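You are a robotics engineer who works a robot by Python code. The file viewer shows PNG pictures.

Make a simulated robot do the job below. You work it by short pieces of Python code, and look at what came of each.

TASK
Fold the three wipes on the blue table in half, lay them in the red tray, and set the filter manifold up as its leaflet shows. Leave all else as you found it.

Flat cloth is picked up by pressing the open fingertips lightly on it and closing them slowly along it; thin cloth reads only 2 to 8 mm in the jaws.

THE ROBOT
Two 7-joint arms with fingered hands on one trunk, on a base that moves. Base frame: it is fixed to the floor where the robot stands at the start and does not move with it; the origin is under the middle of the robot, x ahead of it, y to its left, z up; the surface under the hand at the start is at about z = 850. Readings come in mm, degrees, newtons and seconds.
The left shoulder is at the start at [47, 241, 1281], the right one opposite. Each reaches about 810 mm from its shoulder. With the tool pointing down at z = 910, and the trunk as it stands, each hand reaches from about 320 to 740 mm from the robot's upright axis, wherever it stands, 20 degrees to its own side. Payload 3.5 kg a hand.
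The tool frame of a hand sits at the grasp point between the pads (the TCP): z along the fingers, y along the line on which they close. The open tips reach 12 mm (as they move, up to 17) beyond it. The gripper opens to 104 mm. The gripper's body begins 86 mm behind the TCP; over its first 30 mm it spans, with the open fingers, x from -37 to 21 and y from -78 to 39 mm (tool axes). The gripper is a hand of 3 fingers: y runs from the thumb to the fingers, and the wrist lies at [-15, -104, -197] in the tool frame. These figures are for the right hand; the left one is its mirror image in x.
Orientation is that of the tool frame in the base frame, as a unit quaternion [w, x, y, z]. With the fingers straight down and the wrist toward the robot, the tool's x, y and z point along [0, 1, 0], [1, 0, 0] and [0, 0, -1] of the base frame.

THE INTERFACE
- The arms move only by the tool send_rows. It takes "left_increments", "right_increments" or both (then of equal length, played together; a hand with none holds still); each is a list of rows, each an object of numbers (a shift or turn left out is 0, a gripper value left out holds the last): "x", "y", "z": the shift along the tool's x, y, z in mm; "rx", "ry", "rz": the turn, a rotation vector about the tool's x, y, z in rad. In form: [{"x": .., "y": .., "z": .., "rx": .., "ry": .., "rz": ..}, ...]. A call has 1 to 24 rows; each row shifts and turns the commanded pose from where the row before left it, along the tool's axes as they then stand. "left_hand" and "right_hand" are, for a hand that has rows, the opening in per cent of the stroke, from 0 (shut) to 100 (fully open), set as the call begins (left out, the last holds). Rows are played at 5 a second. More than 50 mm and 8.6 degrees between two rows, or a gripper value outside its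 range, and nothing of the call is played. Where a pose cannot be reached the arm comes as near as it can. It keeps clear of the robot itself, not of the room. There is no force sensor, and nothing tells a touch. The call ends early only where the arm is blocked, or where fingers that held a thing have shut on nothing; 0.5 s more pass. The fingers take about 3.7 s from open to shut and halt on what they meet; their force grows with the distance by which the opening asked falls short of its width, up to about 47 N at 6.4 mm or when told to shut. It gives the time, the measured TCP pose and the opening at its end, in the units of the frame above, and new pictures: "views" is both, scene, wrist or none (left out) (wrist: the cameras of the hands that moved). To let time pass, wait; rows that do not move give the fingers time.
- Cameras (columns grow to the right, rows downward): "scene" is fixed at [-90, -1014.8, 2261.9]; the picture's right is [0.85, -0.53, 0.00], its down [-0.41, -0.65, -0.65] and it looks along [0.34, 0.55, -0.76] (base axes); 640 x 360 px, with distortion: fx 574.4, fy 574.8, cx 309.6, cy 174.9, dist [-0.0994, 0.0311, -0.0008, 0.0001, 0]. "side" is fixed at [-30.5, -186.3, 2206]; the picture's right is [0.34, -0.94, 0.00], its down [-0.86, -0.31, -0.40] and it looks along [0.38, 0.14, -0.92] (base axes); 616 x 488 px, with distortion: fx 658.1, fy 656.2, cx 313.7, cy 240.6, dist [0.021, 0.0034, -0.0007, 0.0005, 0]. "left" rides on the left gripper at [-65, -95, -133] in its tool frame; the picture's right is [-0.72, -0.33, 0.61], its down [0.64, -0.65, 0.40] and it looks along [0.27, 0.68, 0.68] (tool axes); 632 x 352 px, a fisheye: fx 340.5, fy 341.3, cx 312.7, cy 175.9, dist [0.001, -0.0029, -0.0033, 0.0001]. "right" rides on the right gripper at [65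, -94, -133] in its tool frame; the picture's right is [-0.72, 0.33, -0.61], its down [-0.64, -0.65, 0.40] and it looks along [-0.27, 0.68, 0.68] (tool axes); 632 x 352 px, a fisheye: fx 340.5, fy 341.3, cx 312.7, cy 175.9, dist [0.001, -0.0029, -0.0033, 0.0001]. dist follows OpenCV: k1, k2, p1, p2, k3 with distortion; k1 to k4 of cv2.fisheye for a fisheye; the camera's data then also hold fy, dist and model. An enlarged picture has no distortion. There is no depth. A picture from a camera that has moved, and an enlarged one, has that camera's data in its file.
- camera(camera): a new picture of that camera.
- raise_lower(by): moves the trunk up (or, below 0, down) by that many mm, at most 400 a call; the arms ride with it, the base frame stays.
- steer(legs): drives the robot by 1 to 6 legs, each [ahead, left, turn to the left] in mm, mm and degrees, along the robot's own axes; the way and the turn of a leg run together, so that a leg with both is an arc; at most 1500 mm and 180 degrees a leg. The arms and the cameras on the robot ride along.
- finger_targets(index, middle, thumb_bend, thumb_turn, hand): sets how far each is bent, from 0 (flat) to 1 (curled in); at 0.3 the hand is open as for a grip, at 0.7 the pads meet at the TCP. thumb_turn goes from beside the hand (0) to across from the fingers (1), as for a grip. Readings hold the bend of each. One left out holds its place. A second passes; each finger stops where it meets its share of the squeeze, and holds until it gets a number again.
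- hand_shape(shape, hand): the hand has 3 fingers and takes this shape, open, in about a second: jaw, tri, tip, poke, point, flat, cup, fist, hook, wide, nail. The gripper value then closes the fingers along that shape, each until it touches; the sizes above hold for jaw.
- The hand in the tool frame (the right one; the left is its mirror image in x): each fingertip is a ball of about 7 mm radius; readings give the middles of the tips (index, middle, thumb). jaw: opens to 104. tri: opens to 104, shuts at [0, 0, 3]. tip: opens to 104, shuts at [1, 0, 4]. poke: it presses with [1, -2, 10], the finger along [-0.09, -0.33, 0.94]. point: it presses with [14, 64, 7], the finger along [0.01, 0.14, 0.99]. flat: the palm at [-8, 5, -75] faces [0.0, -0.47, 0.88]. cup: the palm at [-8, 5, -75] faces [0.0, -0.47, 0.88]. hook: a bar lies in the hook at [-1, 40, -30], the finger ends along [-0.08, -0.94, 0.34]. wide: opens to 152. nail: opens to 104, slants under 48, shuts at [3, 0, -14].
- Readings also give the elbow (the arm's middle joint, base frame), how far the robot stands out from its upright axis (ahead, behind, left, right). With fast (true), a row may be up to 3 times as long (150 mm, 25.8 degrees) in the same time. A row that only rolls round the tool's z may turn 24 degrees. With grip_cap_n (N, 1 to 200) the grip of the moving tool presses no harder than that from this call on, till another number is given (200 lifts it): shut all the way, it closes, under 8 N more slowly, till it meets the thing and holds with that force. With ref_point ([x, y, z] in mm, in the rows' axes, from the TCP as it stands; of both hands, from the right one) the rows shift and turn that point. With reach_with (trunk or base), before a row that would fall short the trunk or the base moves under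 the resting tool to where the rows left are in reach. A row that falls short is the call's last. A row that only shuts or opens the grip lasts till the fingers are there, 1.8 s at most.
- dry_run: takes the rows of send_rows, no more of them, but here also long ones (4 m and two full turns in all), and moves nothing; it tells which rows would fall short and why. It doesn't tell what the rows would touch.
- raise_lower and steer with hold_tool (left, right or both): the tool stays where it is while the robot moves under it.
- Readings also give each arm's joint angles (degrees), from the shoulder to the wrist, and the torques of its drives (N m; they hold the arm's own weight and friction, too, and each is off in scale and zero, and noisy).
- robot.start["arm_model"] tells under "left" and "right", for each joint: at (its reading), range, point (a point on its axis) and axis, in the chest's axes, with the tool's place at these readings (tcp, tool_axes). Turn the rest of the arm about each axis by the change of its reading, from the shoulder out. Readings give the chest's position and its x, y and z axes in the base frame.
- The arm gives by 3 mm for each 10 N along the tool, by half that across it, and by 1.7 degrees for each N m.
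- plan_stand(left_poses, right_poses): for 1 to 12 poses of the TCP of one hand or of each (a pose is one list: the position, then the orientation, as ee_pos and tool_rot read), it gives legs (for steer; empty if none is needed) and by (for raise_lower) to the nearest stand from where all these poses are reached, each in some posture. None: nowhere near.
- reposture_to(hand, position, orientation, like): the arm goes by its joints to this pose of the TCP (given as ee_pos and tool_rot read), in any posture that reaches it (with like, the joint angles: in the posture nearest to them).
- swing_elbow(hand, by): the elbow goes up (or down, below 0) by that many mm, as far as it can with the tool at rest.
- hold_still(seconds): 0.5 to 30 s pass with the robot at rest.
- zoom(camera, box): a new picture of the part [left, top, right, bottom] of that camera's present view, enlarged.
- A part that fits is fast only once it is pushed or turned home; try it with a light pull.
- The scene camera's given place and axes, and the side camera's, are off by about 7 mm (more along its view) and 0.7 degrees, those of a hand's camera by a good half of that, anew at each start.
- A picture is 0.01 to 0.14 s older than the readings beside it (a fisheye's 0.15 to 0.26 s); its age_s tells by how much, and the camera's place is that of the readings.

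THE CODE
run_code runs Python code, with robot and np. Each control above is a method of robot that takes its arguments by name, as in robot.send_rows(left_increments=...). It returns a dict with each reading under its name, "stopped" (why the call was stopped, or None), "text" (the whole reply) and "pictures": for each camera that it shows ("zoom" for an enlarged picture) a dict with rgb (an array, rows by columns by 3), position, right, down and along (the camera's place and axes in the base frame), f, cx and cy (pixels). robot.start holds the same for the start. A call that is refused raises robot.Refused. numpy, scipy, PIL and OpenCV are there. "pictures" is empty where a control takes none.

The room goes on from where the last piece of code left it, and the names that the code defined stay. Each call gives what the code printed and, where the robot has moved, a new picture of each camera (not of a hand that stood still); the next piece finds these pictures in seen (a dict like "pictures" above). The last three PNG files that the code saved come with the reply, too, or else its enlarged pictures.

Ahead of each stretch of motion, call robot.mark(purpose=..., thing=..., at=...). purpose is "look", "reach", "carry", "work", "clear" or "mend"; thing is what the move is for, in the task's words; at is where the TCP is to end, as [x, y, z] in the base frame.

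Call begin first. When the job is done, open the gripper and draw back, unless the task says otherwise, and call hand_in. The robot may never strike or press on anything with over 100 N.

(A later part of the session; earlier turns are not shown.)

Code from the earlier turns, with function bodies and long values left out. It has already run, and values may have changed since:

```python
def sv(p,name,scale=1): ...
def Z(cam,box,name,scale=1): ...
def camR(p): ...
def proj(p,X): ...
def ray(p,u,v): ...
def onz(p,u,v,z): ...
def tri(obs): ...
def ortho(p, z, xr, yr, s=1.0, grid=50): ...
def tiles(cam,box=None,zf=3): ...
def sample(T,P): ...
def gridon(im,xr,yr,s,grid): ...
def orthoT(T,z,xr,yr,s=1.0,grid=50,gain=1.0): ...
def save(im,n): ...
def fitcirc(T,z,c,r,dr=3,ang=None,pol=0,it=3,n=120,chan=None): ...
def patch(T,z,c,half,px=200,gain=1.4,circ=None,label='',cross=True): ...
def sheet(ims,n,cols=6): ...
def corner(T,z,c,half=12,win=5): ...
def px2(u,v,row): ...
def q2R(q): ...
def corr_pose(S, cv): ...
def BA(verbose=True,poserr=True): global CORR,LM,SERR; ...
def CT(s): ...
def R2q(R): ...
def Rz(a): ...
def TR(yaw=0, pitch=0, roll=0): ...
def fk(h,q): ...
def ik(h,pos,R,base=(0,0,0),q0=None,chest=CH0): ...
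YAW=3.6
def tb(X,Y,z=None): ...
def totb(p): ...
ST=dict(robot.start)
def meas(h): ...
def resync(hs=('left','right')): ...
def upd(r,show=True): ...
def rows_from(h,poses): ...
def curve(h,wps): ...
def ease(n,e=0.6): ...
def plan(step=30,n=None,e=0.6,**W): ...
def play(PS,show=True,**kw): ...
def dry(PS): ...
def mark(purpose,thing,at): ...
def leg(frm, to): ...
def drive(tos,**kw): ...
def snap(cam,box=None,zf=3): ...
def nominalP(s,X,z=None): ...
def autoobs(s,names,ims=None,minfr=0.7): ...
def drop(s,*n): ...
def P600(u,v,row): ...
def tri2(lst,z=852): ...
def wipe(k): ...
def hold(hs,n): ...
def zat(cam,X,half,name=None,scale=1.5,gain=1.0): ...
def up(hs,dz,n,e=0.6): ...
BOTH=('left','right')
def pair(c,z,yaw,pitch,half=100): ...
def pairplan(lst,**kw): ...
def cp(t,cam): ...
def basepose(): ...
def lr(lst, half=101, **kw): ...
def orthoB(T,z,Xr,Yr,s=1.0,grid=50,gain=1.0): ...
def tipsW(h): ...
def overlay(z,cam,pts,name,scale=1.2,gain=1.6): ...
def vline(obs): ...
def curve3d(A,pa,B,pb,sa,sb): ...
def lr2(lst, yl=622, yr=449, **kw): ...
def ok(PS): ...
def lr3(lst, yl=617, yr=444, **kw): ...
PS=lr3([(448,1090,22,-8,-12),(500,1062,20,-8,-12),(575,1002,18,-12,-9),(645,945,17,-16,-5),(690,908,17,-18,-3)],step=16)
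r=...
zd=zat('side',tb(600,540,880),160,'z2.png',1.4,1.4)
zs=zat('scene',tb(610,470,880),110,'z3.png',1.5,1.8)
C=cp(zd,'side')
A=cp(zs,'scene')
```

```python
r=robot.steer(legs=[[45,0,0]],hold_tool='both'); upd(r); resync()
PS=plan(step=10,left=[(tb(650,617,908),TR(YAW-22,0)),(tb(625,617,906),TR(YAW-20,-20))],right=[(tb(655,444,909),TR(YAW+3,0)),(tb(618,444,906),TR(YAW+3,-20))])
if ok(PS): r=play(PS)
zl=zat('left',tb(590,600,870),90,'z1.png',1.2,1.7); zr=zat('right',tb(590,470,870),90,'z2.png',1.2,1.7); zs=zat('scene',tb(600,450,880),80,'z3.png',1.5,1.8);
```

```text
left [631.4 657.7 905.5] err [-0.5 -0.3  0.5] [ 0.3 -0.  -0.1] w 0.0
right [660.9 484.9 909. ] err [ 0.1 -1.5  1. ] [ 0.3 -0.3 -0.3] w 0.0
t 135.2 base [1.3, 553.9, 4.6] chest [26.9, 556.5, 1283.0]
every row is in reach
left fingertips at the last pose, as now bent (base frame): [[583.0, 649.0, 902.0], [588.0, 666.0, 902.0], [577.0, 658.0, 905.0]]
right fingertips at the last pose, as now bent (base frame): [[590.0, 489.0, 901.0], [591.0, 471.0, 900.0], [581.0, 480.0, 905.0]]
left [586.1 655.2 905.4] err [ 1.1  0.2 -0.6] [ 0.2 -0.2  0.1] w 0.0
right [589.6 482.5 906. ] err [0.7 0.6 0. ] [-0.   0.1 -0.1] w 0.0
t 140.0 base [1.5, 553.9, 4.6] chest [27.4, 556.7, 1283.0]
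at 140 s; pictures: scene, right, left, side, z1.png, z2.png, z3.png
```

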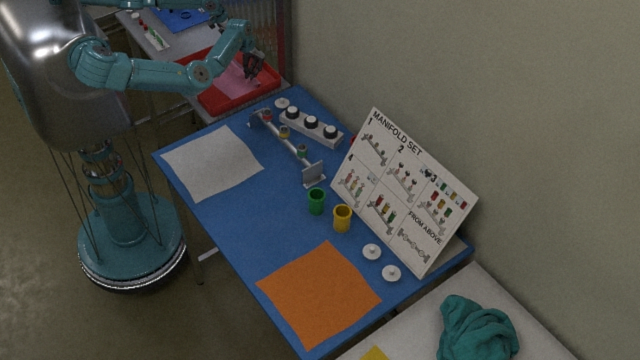

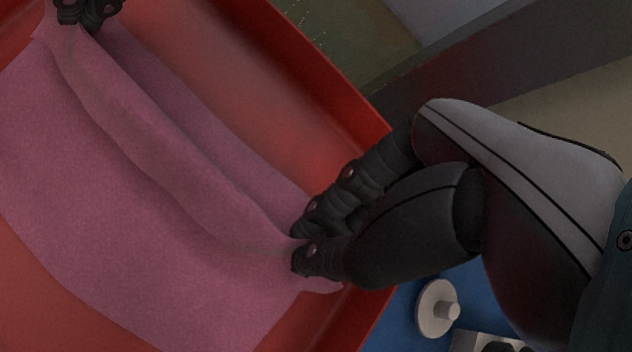

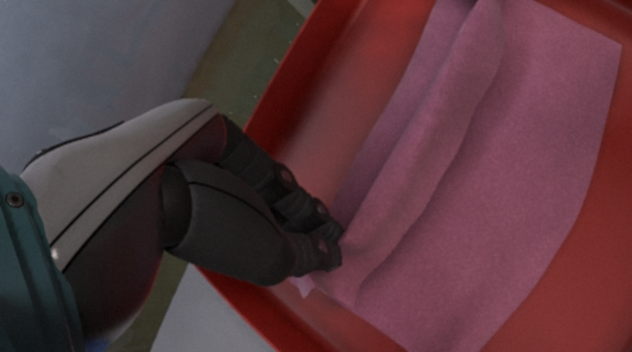

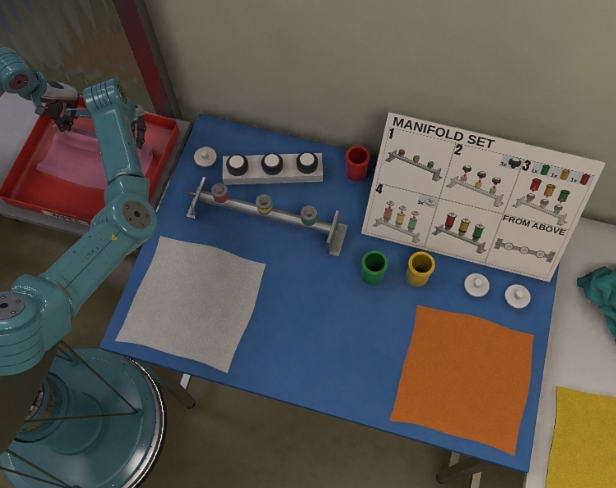

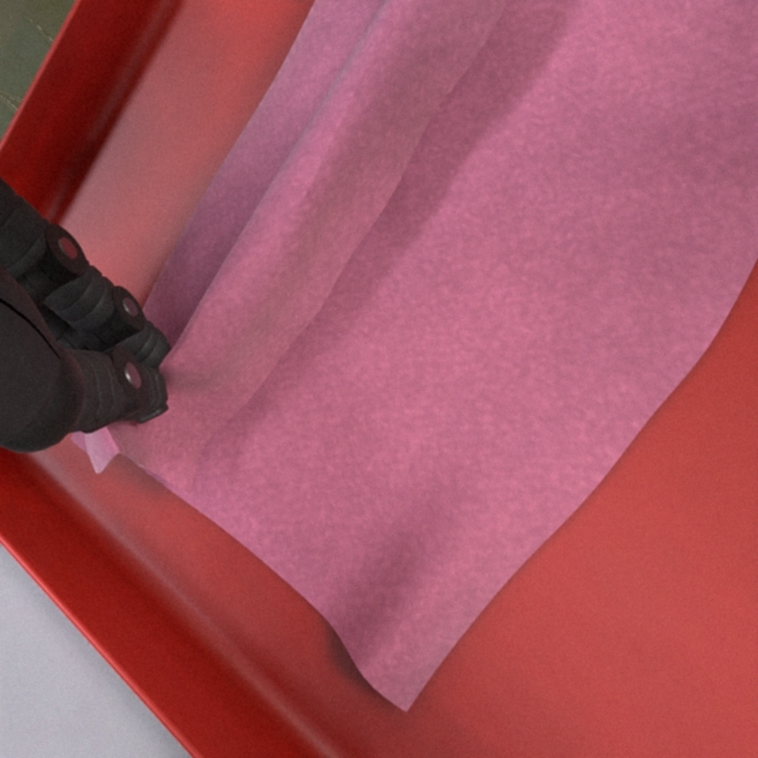

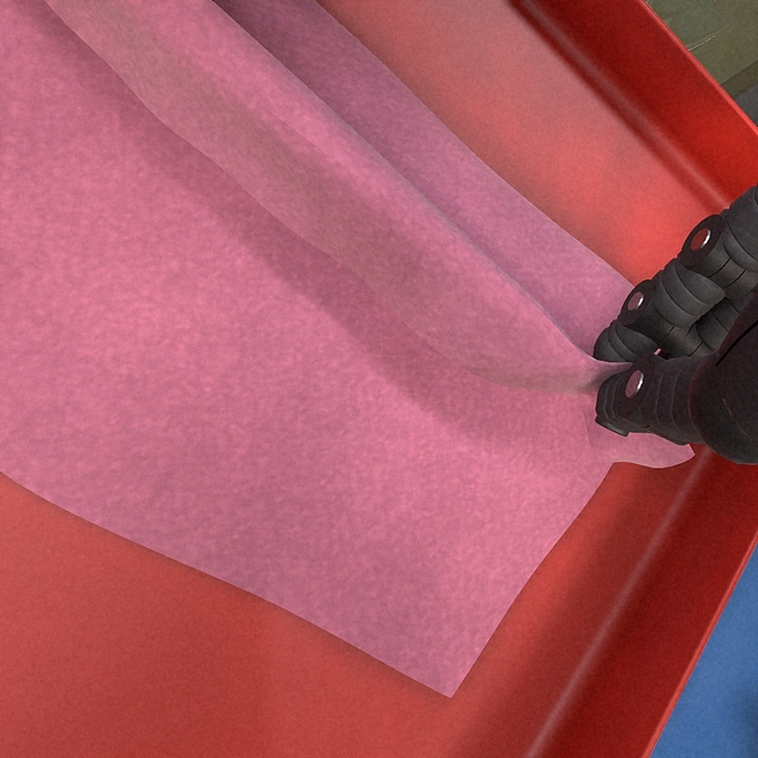

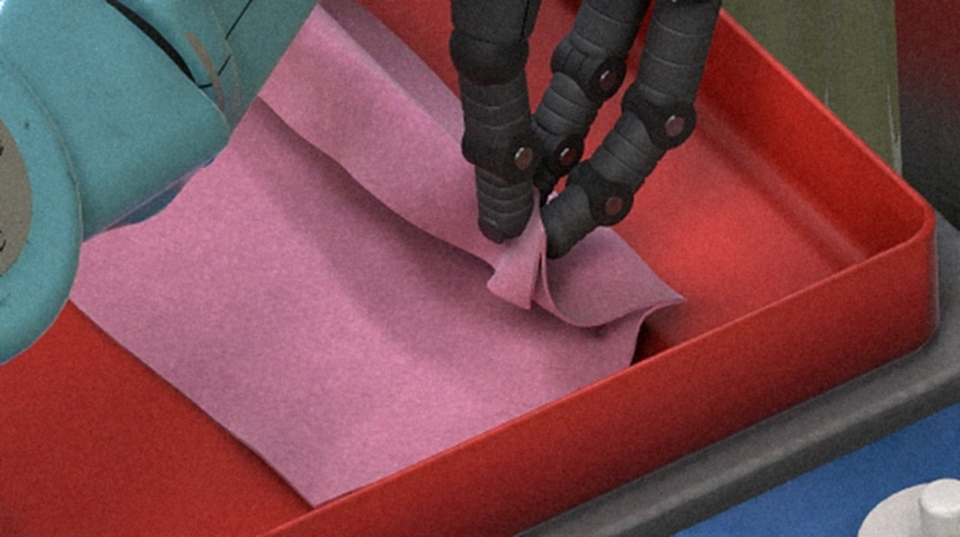

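```python
PS=plan(step=7,left=[(tb(596,617,902),TR(YAW-20,-26)),(tb(580,617,890),TR(YAW-20,-28))],right=[(tb(588,444,902),TR(YAW+3,-26)),(tb(572,444,890),TR(YAW+3,-28))])
if ok(PS): r=play(PS)
sR=snap('right',box=[0,0,400,352]); sL=snap('left',box=[250,0,632,352])
save(np.hstack([orthoB(CT(s),860,(480,700),(380,700),2.1,gain=1.5,grid=20) for s in (sR,sL)]),'o1.png')
zs=zat('scene',tb(585,450,880),75,'z3.png',1.5,1.8); zl=zat('left',tb(560,630,870),60,'z1.png',1.2,1.7)
```

```text
every row is in reach
left fingertips at the last pose, as now bent (base frame): [[538.0, 647.0, 886.0], [543.0, 663.0, 886.0], [532.0, 656.0, 890.0]]
right fingertips at the last pose, as now bent (base frame): [[543.0, 486.0, 885.0], [544.0, 468.0, 884.0], [535.0, 477.0, 890.0]]
left [541.  651.9 889.9] err [ 0.9 -0.3 -0.1] [-0.3  0.1 -0.1] w 0.0
right [543.1 479.6 890.1] err [0.1 0.6 0.1] [-0.2  0.1  0.1] w 0.0
t 142.1 base [1.5, 553.9, 4.6] chest [27.3, 556.5, 1283.0]
at 142 s; pictures: scene, right, left, side, o1.png, z3.png, z1.png
```

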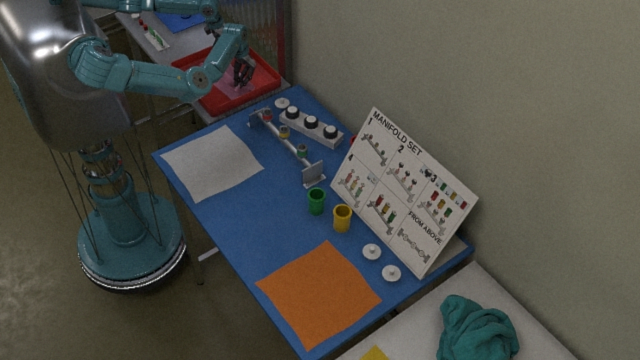

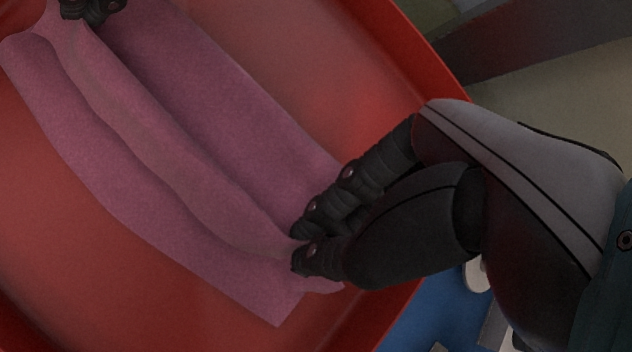

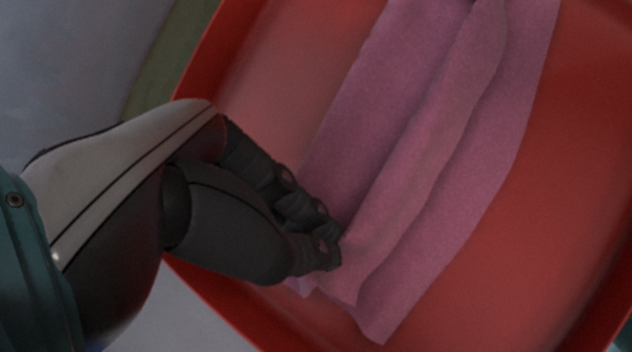

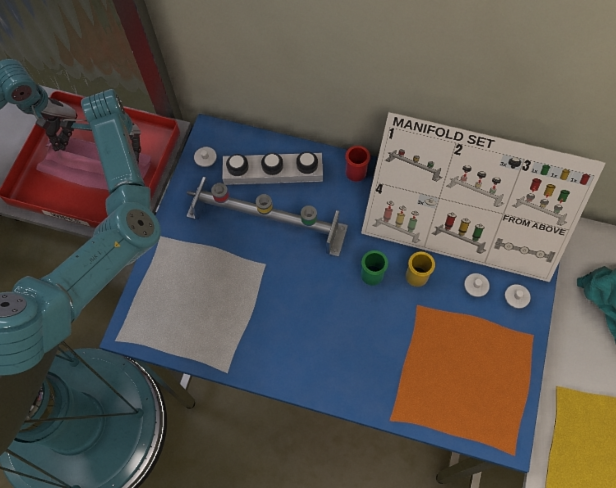

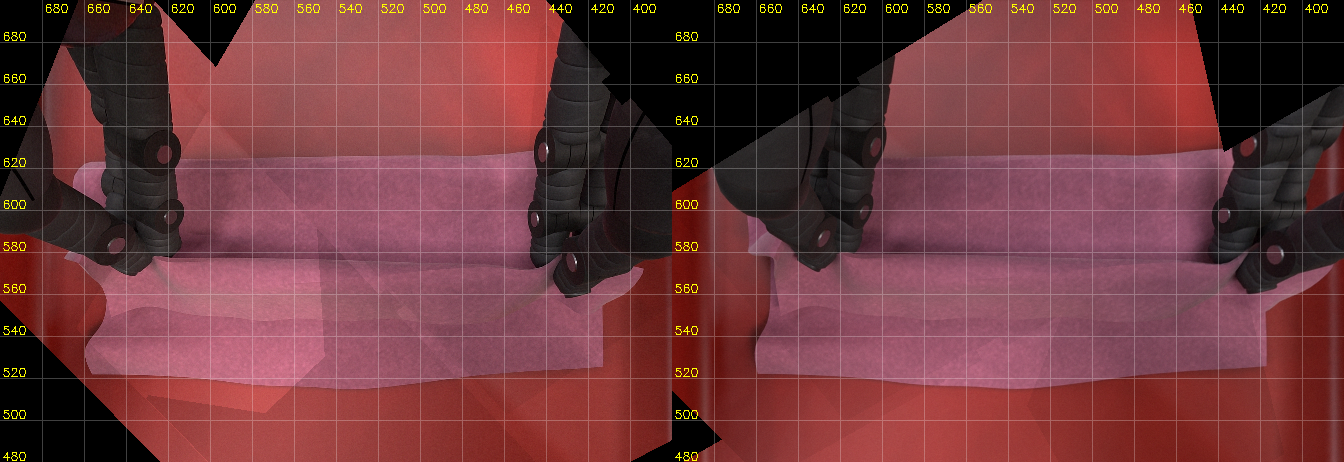

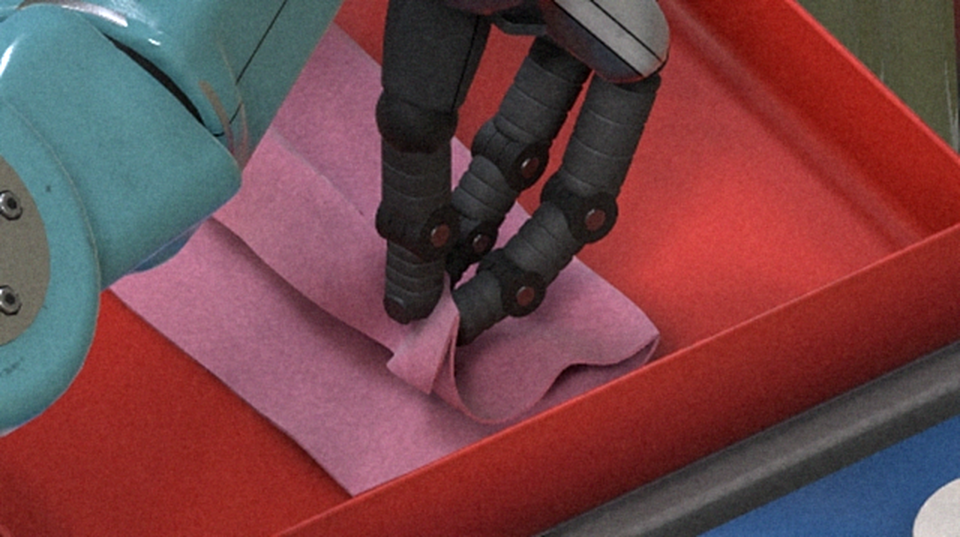

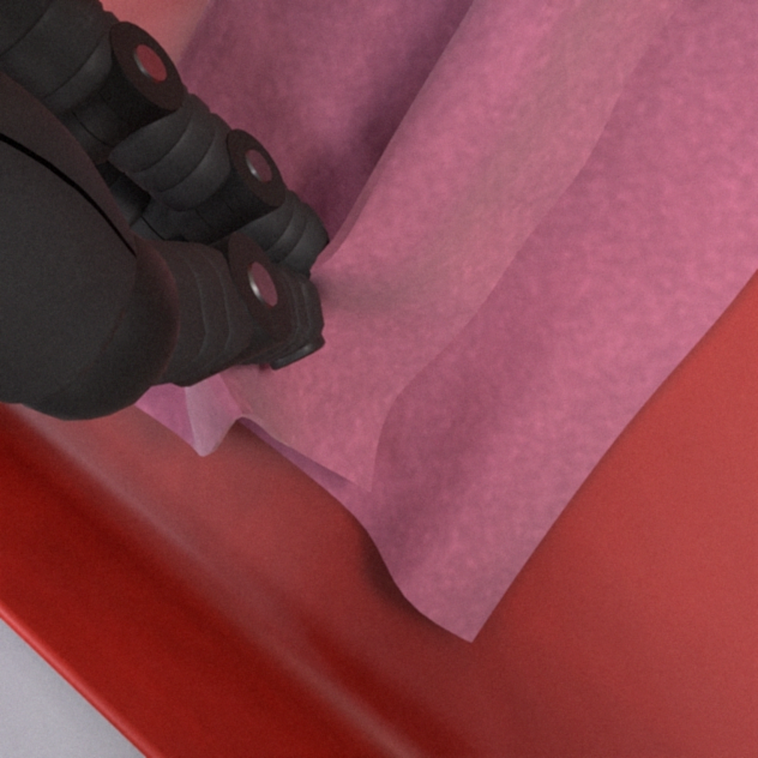

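```python
PS=plan(n=4,left=[(tb(585,617,874),TR(YAW-20,-14))],right=[(tb(577,444,874),TR(YAW+3,-14))])
if ok(PS): r=play(PS)
zs=zat('scene',tb(585,450,880),75,'z1.png',1.5,1.8)
mark('clear','pink wipe',tb(560,444,940))
r=play(up(BOTH,5,4),left_hand=32,right_hand=32,show=False)
PS=plan(step=16,left=[(tb(583,622,905),TR(YAW-18,-8)),(tb(530,641,960),TR(YAW,4))],right=[(tb(575,443,905),TR(YAW+3,-8)),(tb(530,441,960),TR(YAW,4))])
if ok(PS): r=play(PS,left_hand=56,right_hand=56)
sR=snap('right',box=[0,0,400,352]); sL=snap('left',box=[250,0,632,352])
save(np.hstack([orthoB(CT(s),860,(480,700),(380,700),2.1,gain=1.5,grid=20) for s in (sR,sL)]),'o1.png')
zs=zat('scene',tb(585,470,870),95,'z3.png',1.5,1.8)
```

```text
every row is in reach
left fingertips at the last pose, as now bent (base frame): [[544.0, 647.0, 869.0], [549.0, 663.0, 869.0], [539.0, 655.0, 872.0]]
right fingertips at the last pose, as now bent (base frame): [[549.0, 487.0, 869.0], [550.0, 469.0, 868.0], [540.0, 477.0, 872.0]]
left [545.5 652.3 874.1] err [ 0.4 -0.2  0.1] [-0.1  0.1 -0.2] w 0.0
right [548.8 479.2 874.4] err [ 0.8 -0.2  0.4] [ 0.  -0.2  0.1] w 0.0
t 143.6 base [1.5, 553.9, 4.6] chest [27.1, 556.5, 1283.6]
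every row is in reach
left fingertips at the last pose, as now bent (base frame): [[514.0, 668.0, 957.0], [513.0, 685.0, 958.0], [465.0, 671.0, 955.0]]
right fingertips at the last pose, as now bent (base frame): [[525.0, 481.0, 958.0], [527.0, 464.0, 958.0], [477.0, 472.0, 955.0]]
left [489.5 673.1 959.2] err [ 0.8  0.1 -0.8] [ 0.   0.1 -0.1] w 57.4
right [501.9 473.  960.3] err [ 0.6 -0.4  0.3] [-0.2  0.   0. ] w 56.8
t 148.0 base [1.5, 553.9, 4.6] chest [27.6, 556.6, 1282.3]
at 148 s; pictures: scene, right, left, side, z1.png, o1.png, z3.png
```

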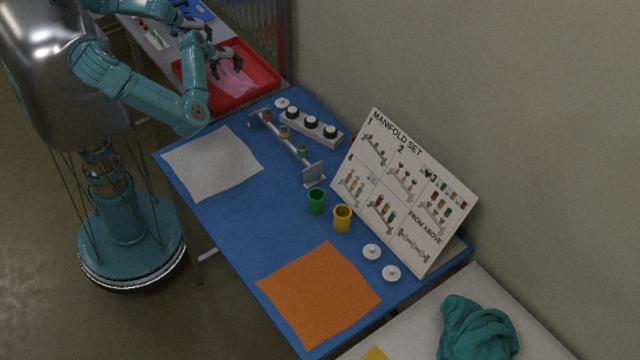

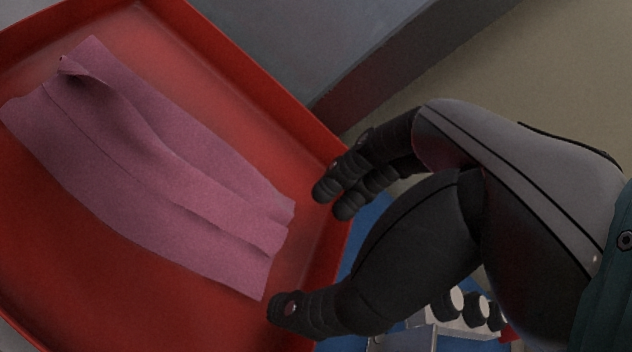

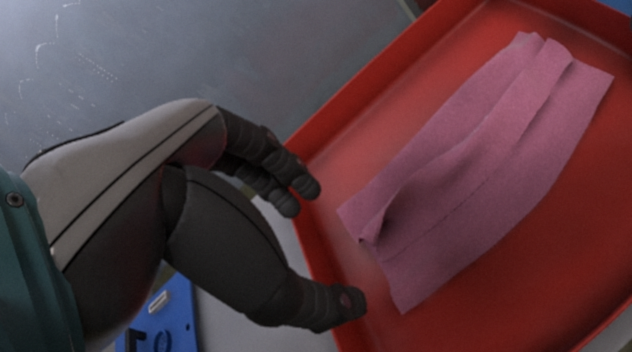

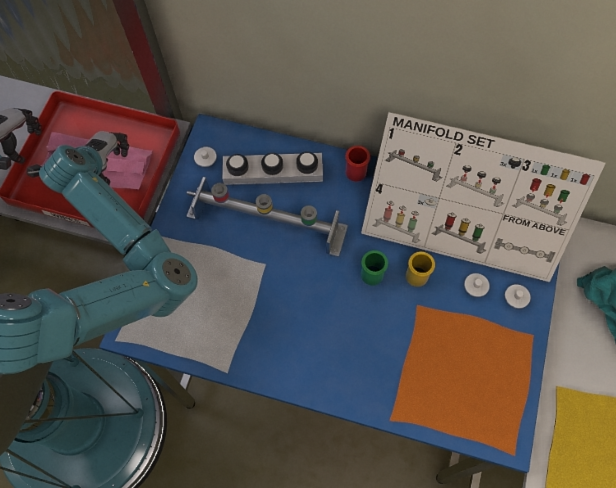

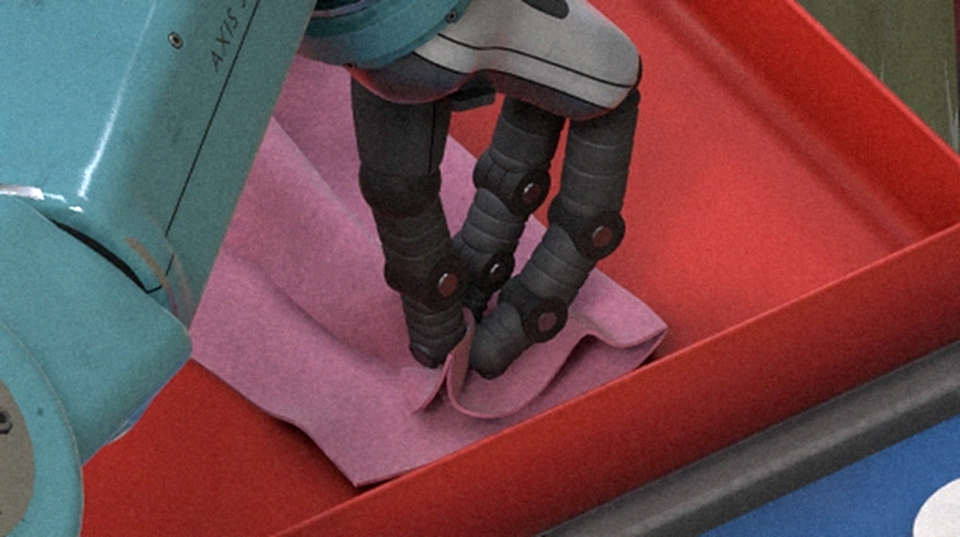

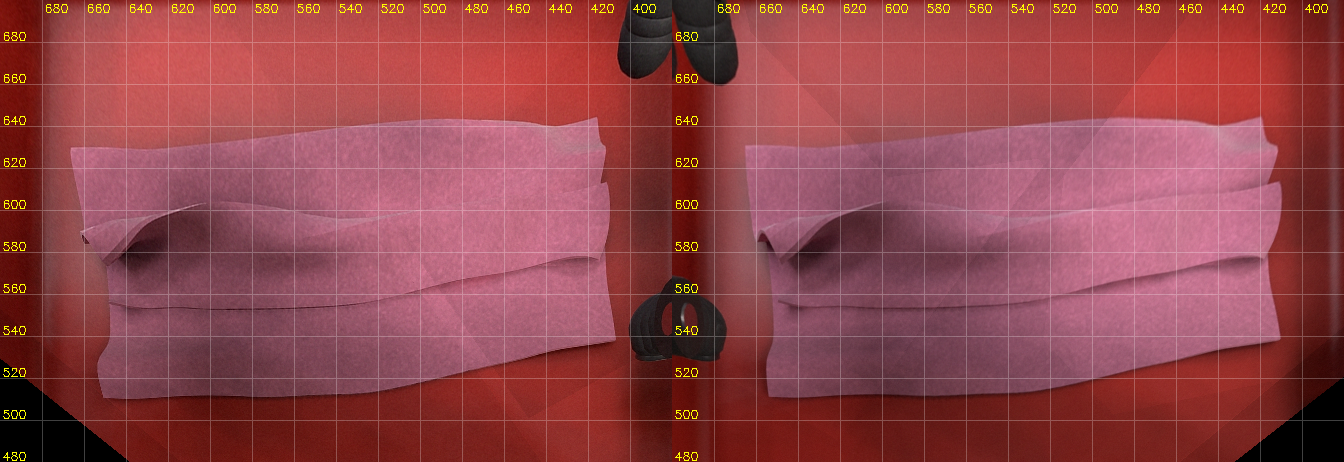

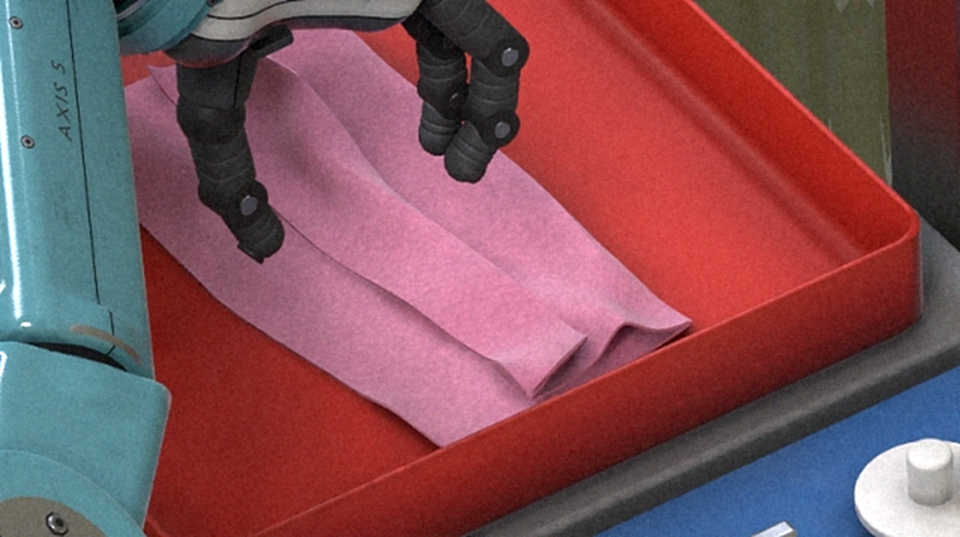

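```python
mark('mend','pink wipe',tb(604,445,868))
RL=TR(YAW+2,1.0); RR=TR(YAW+8,1.0)
PS=plan(step=14,left=[(tb(588,630,905),RL),(tb(591,628,880),RL)],right=[(tb(601,445,905),RR),(tb(604,445,880),RR)])
if ok(PS): r=play(PS,left_hand=41,right_hand=35)
for h,n in(('left','z1.png'),('right','z2.png')):
    t=tipsW(h); z=zat(h,meas(h)[0]-[0,0,10],60); overlay(z,h,t+[np.r_[q[:2],859] for q in t],n); print([np.round(np.r_[totb(q),q[2]],1) for q in t])
```

```text
every row is in reach
left fingertips at the last pose, as now bent (base frame): [[587.0, 661.0, 876.0], [586.0, 678.0, 876.0], [514.0, 660.0, 876.0]]
right fingertips at the last pose, as now bent (base frame): [[609.0, 495.0, 876.0], [613.0, 479.0, 876.0], [539.0, 475.0, 876.0]]
left [551.1 663.7 879.2] err [ 0.7 -0.2 -0.8] [-0.   0.  -0.4] w 40.9
right [575.2 482.  880. ] err [ 0.3 -0.   0. ] [-0.1  0.  -0.2] w 37.0
t 150.4 base [1.5, 553.9, 4.6] chest [27.4, 556.6, 1282.3]
[array([620.3, 622.9, 875.1]), array([618.9, 640.2, 875.1]), array([563.1, 627.5, 875.8])]
[array([628. , 454.6, 876.4]), array([630.2, 437.2, 876.4]), array([578.7, 442. , 876. ])]
at 150 s; pictures: scene, right, left, side, z1.png, z2.png
```

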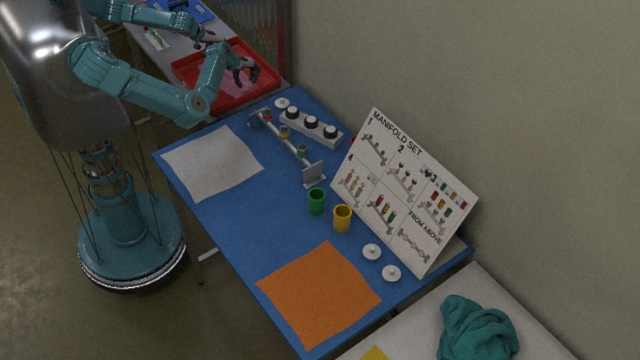

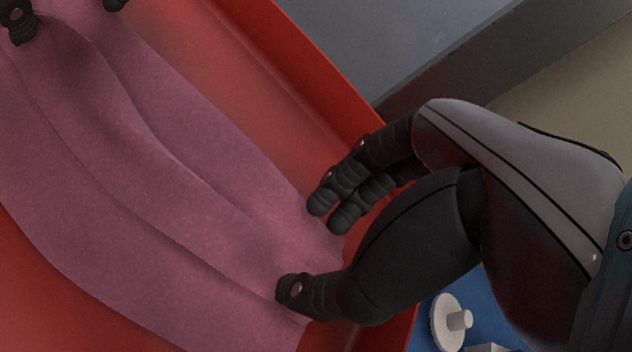

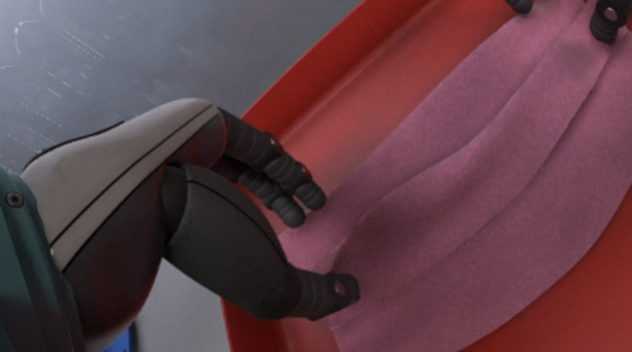

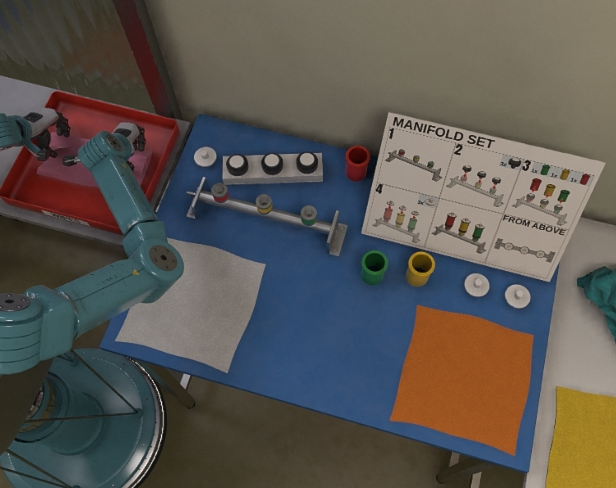

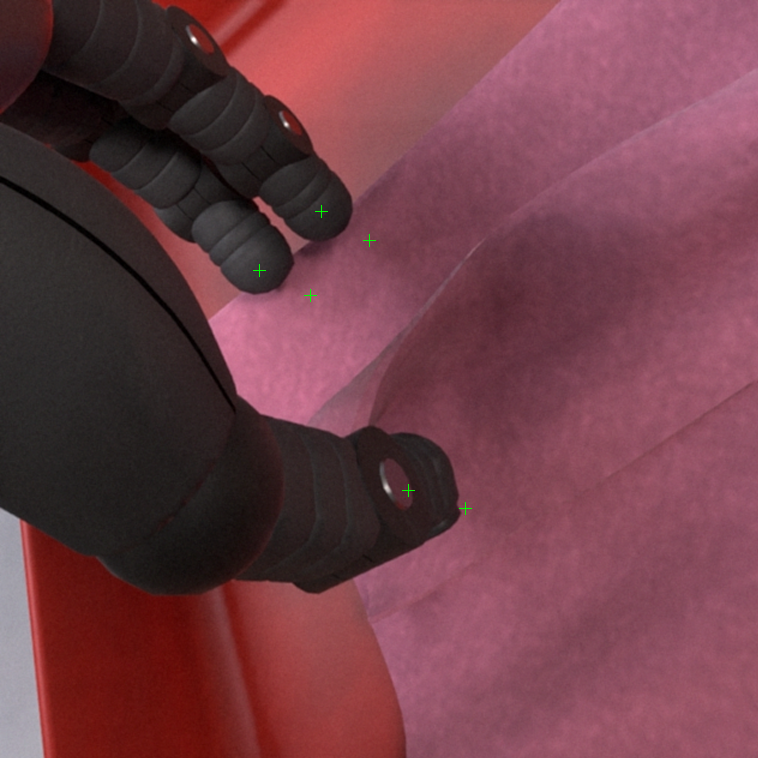

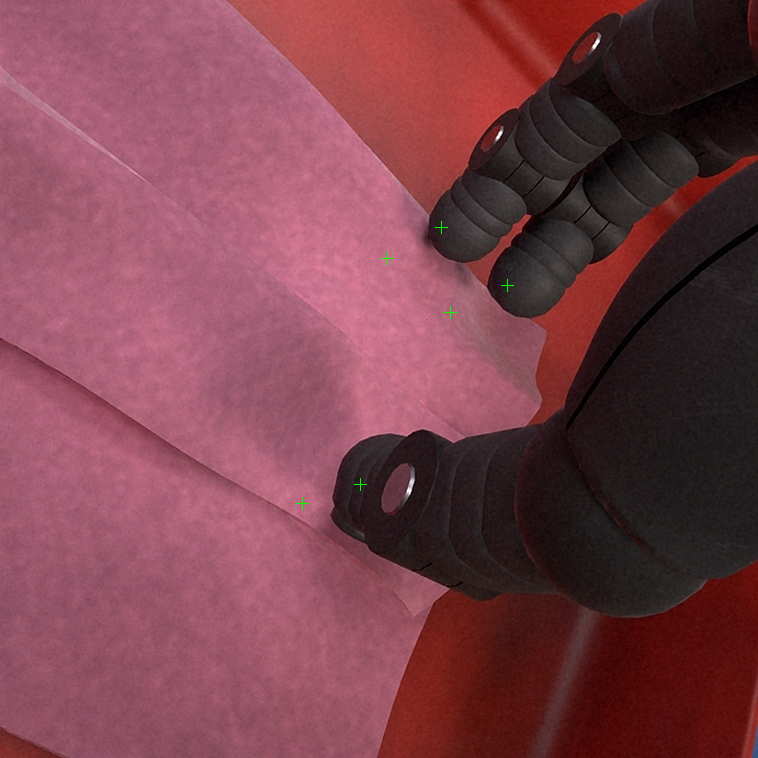

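```python
PS=plan(n=3,left=[(tb(590,628,868.3),RL)],right=[(tb(605,445,868.3),RR)]); r=play(PS)
PS=plan(n=7,e=0,left=[(tb(571,627.3,868.3),RL)],right=[(tb(587,442.5,868.3),RR)]); 
r=play(PS,left_hand=41+37,right_hand=35+35)
for h,n in(('left','z1.png'),('right','z2.png')):
    t=tipsW(h); z=zat(h,meas(h)[0]-[0,0,10],75,n,1.2,1.6); print([np.round(np.r_[totb(q),q[2]],1) for q in t])
zs=zat('scene',tb(585,470,870),95,'z3.png',1.5,1.8)
```

```text
left [550.4 663.7 868.3] err [ 1.  -0.1  0. ] [ 0.1  0.2 -0.4] w 40.9
right [575.8 482.7 868.5] err [-0.1  0.6  0.2] [-0.  -0.1 -0.2] w 37.0
t 151.6 base [1.5, 553.9, 4.6] chest [27.3, 556.5, 1282.5]
left [531.  661.7 868.1] err [ 0.5 -0.2 -0.2] [ 0.1  0.2 -0.4] w 81.8
right [558.7 478.5 867.9] err [ 0.6  0.  -0.4] [-0.1 -0.1 -0.2] w 74.2
t 153.2 base [1.5, 553.9, 4.6] chest [27.3, 556.6, 1282.9]
[array([618.3, 622.2, 865.1]), array([617.9, 639.5, 864.9]), array([524.9, 626.1, 864.3])]
[array([629. , 453.8, 864.8]), array([631.5, 437.5, 865.1]), array([543.2, 436.2, 864.5])]
at 153 s; pictures: scene, right, left, side, z1.png, z2.png, z3.png
```

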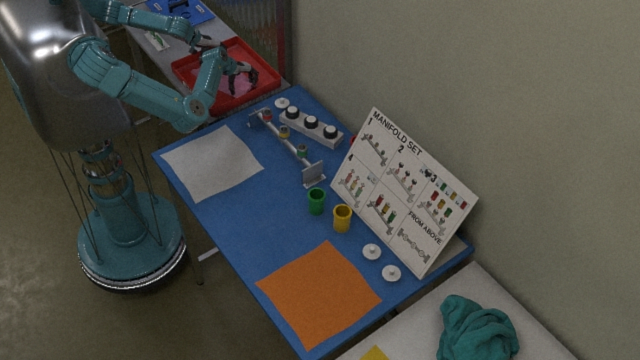

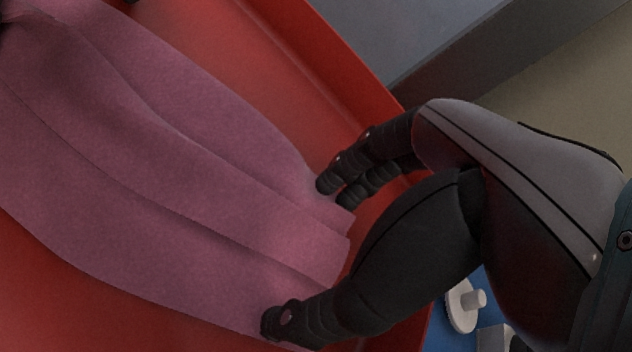

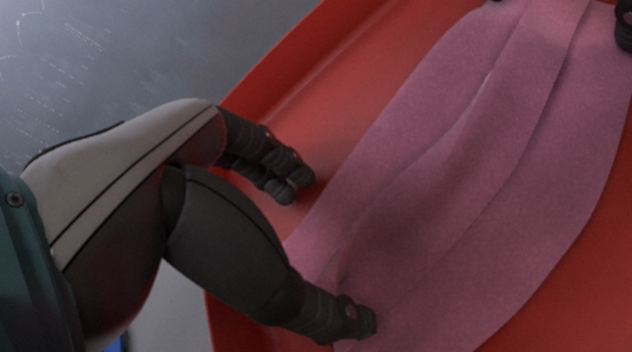

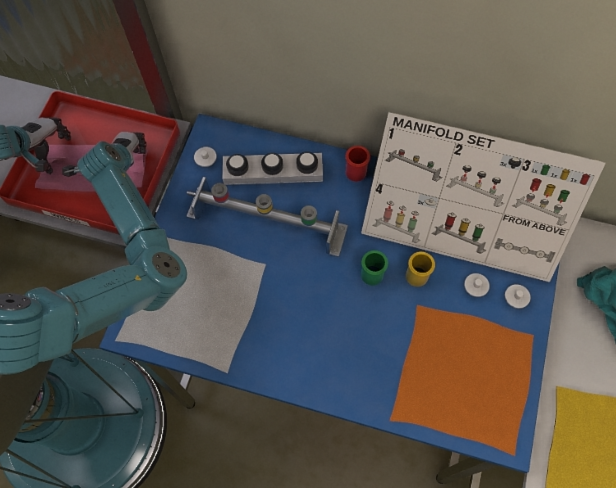

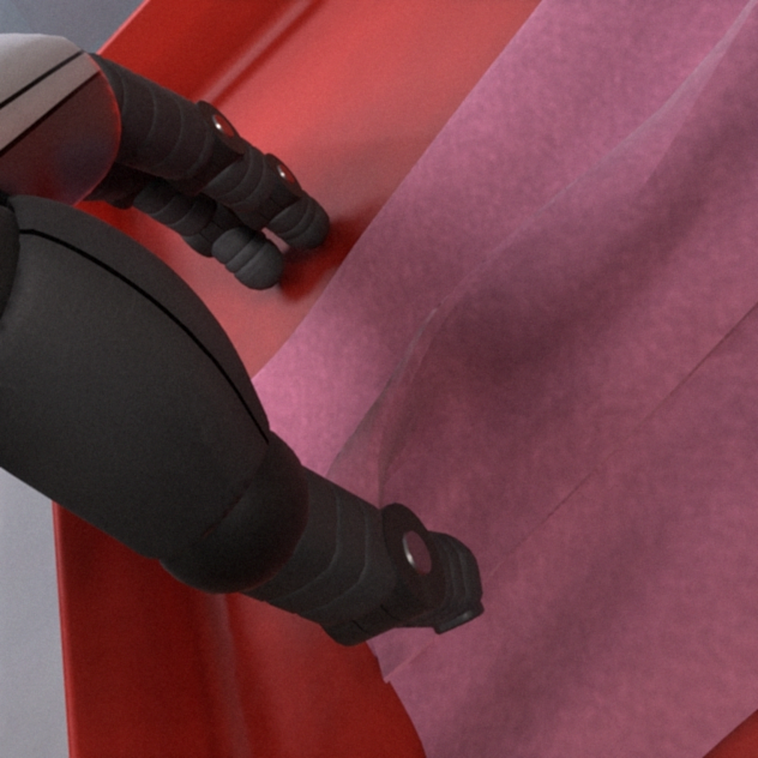

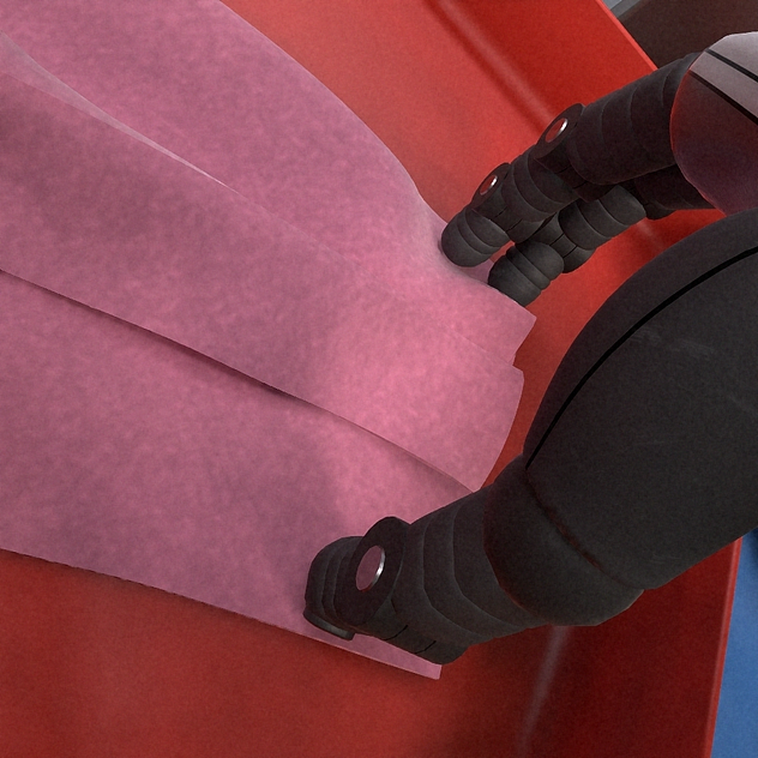

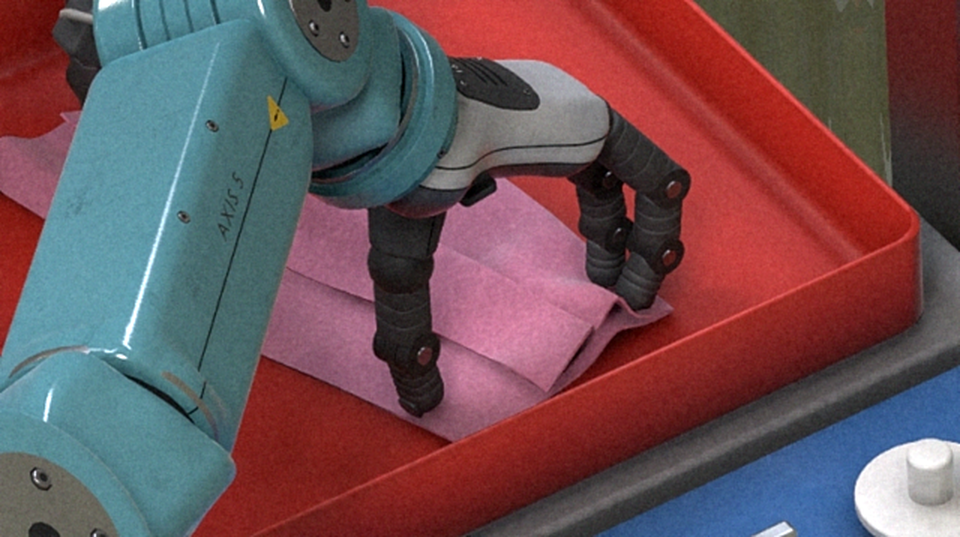

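```python
r=play(up(BOTH,14,2),show=False)
PS=plan(n=7,left=[(tb(560,625,884),TR(YAW+10,0.5))],right=[(tb(604,447,884),TR(YAW+12,0.5))]); r=play(PS,left_hand=40,right_hand=34)
sR=snap('right',box=[0,0,400,352]); sL=snap('left',box=[250,0,632,352])
save(np.hstack([orthoB(CT(s),859,(450,680),(380,700),2.1,gain=1.5,grid=20) for s in (sR,sL)]),'o1.png')
for h,n in(('left','z1.png'),('right','z2.png')):
    t=tipsW(h); z=zat(h,meas(h)[0]-[0,0,10],60); overlay(z,h,t+[np.r_[q[:2],859] for q in t],n); print([np.round(np.r_[totb(q),q[2]],1) for q in t])
```

```text
left [520.2 658.6 883.1] err [ 0.5 -0.3 -0.9] [-0.2  0.1  0. ] w 40.9
right [574.8 485.2 883.5] err [ 0.1  1.2 -0.5] [-0.3  0.1  0.1] w 34.0
t 155.8 base [1.5, 553.9, 4.6] chest [27.4, 556.7, 1282.9]
[array([588.7, 623.8, 878.7]), array([586.5, 641.2, 880.1]), array([532.2, 619.5, 880.1])]
[array([627.4, 459. , 880. ]), array([630.5, 442.7, 880.3]), array([579.2, 443.3, 880.6])]
at 156 s; pictures: scene, right, left, side, o1.png, z1.png, z2.png
```

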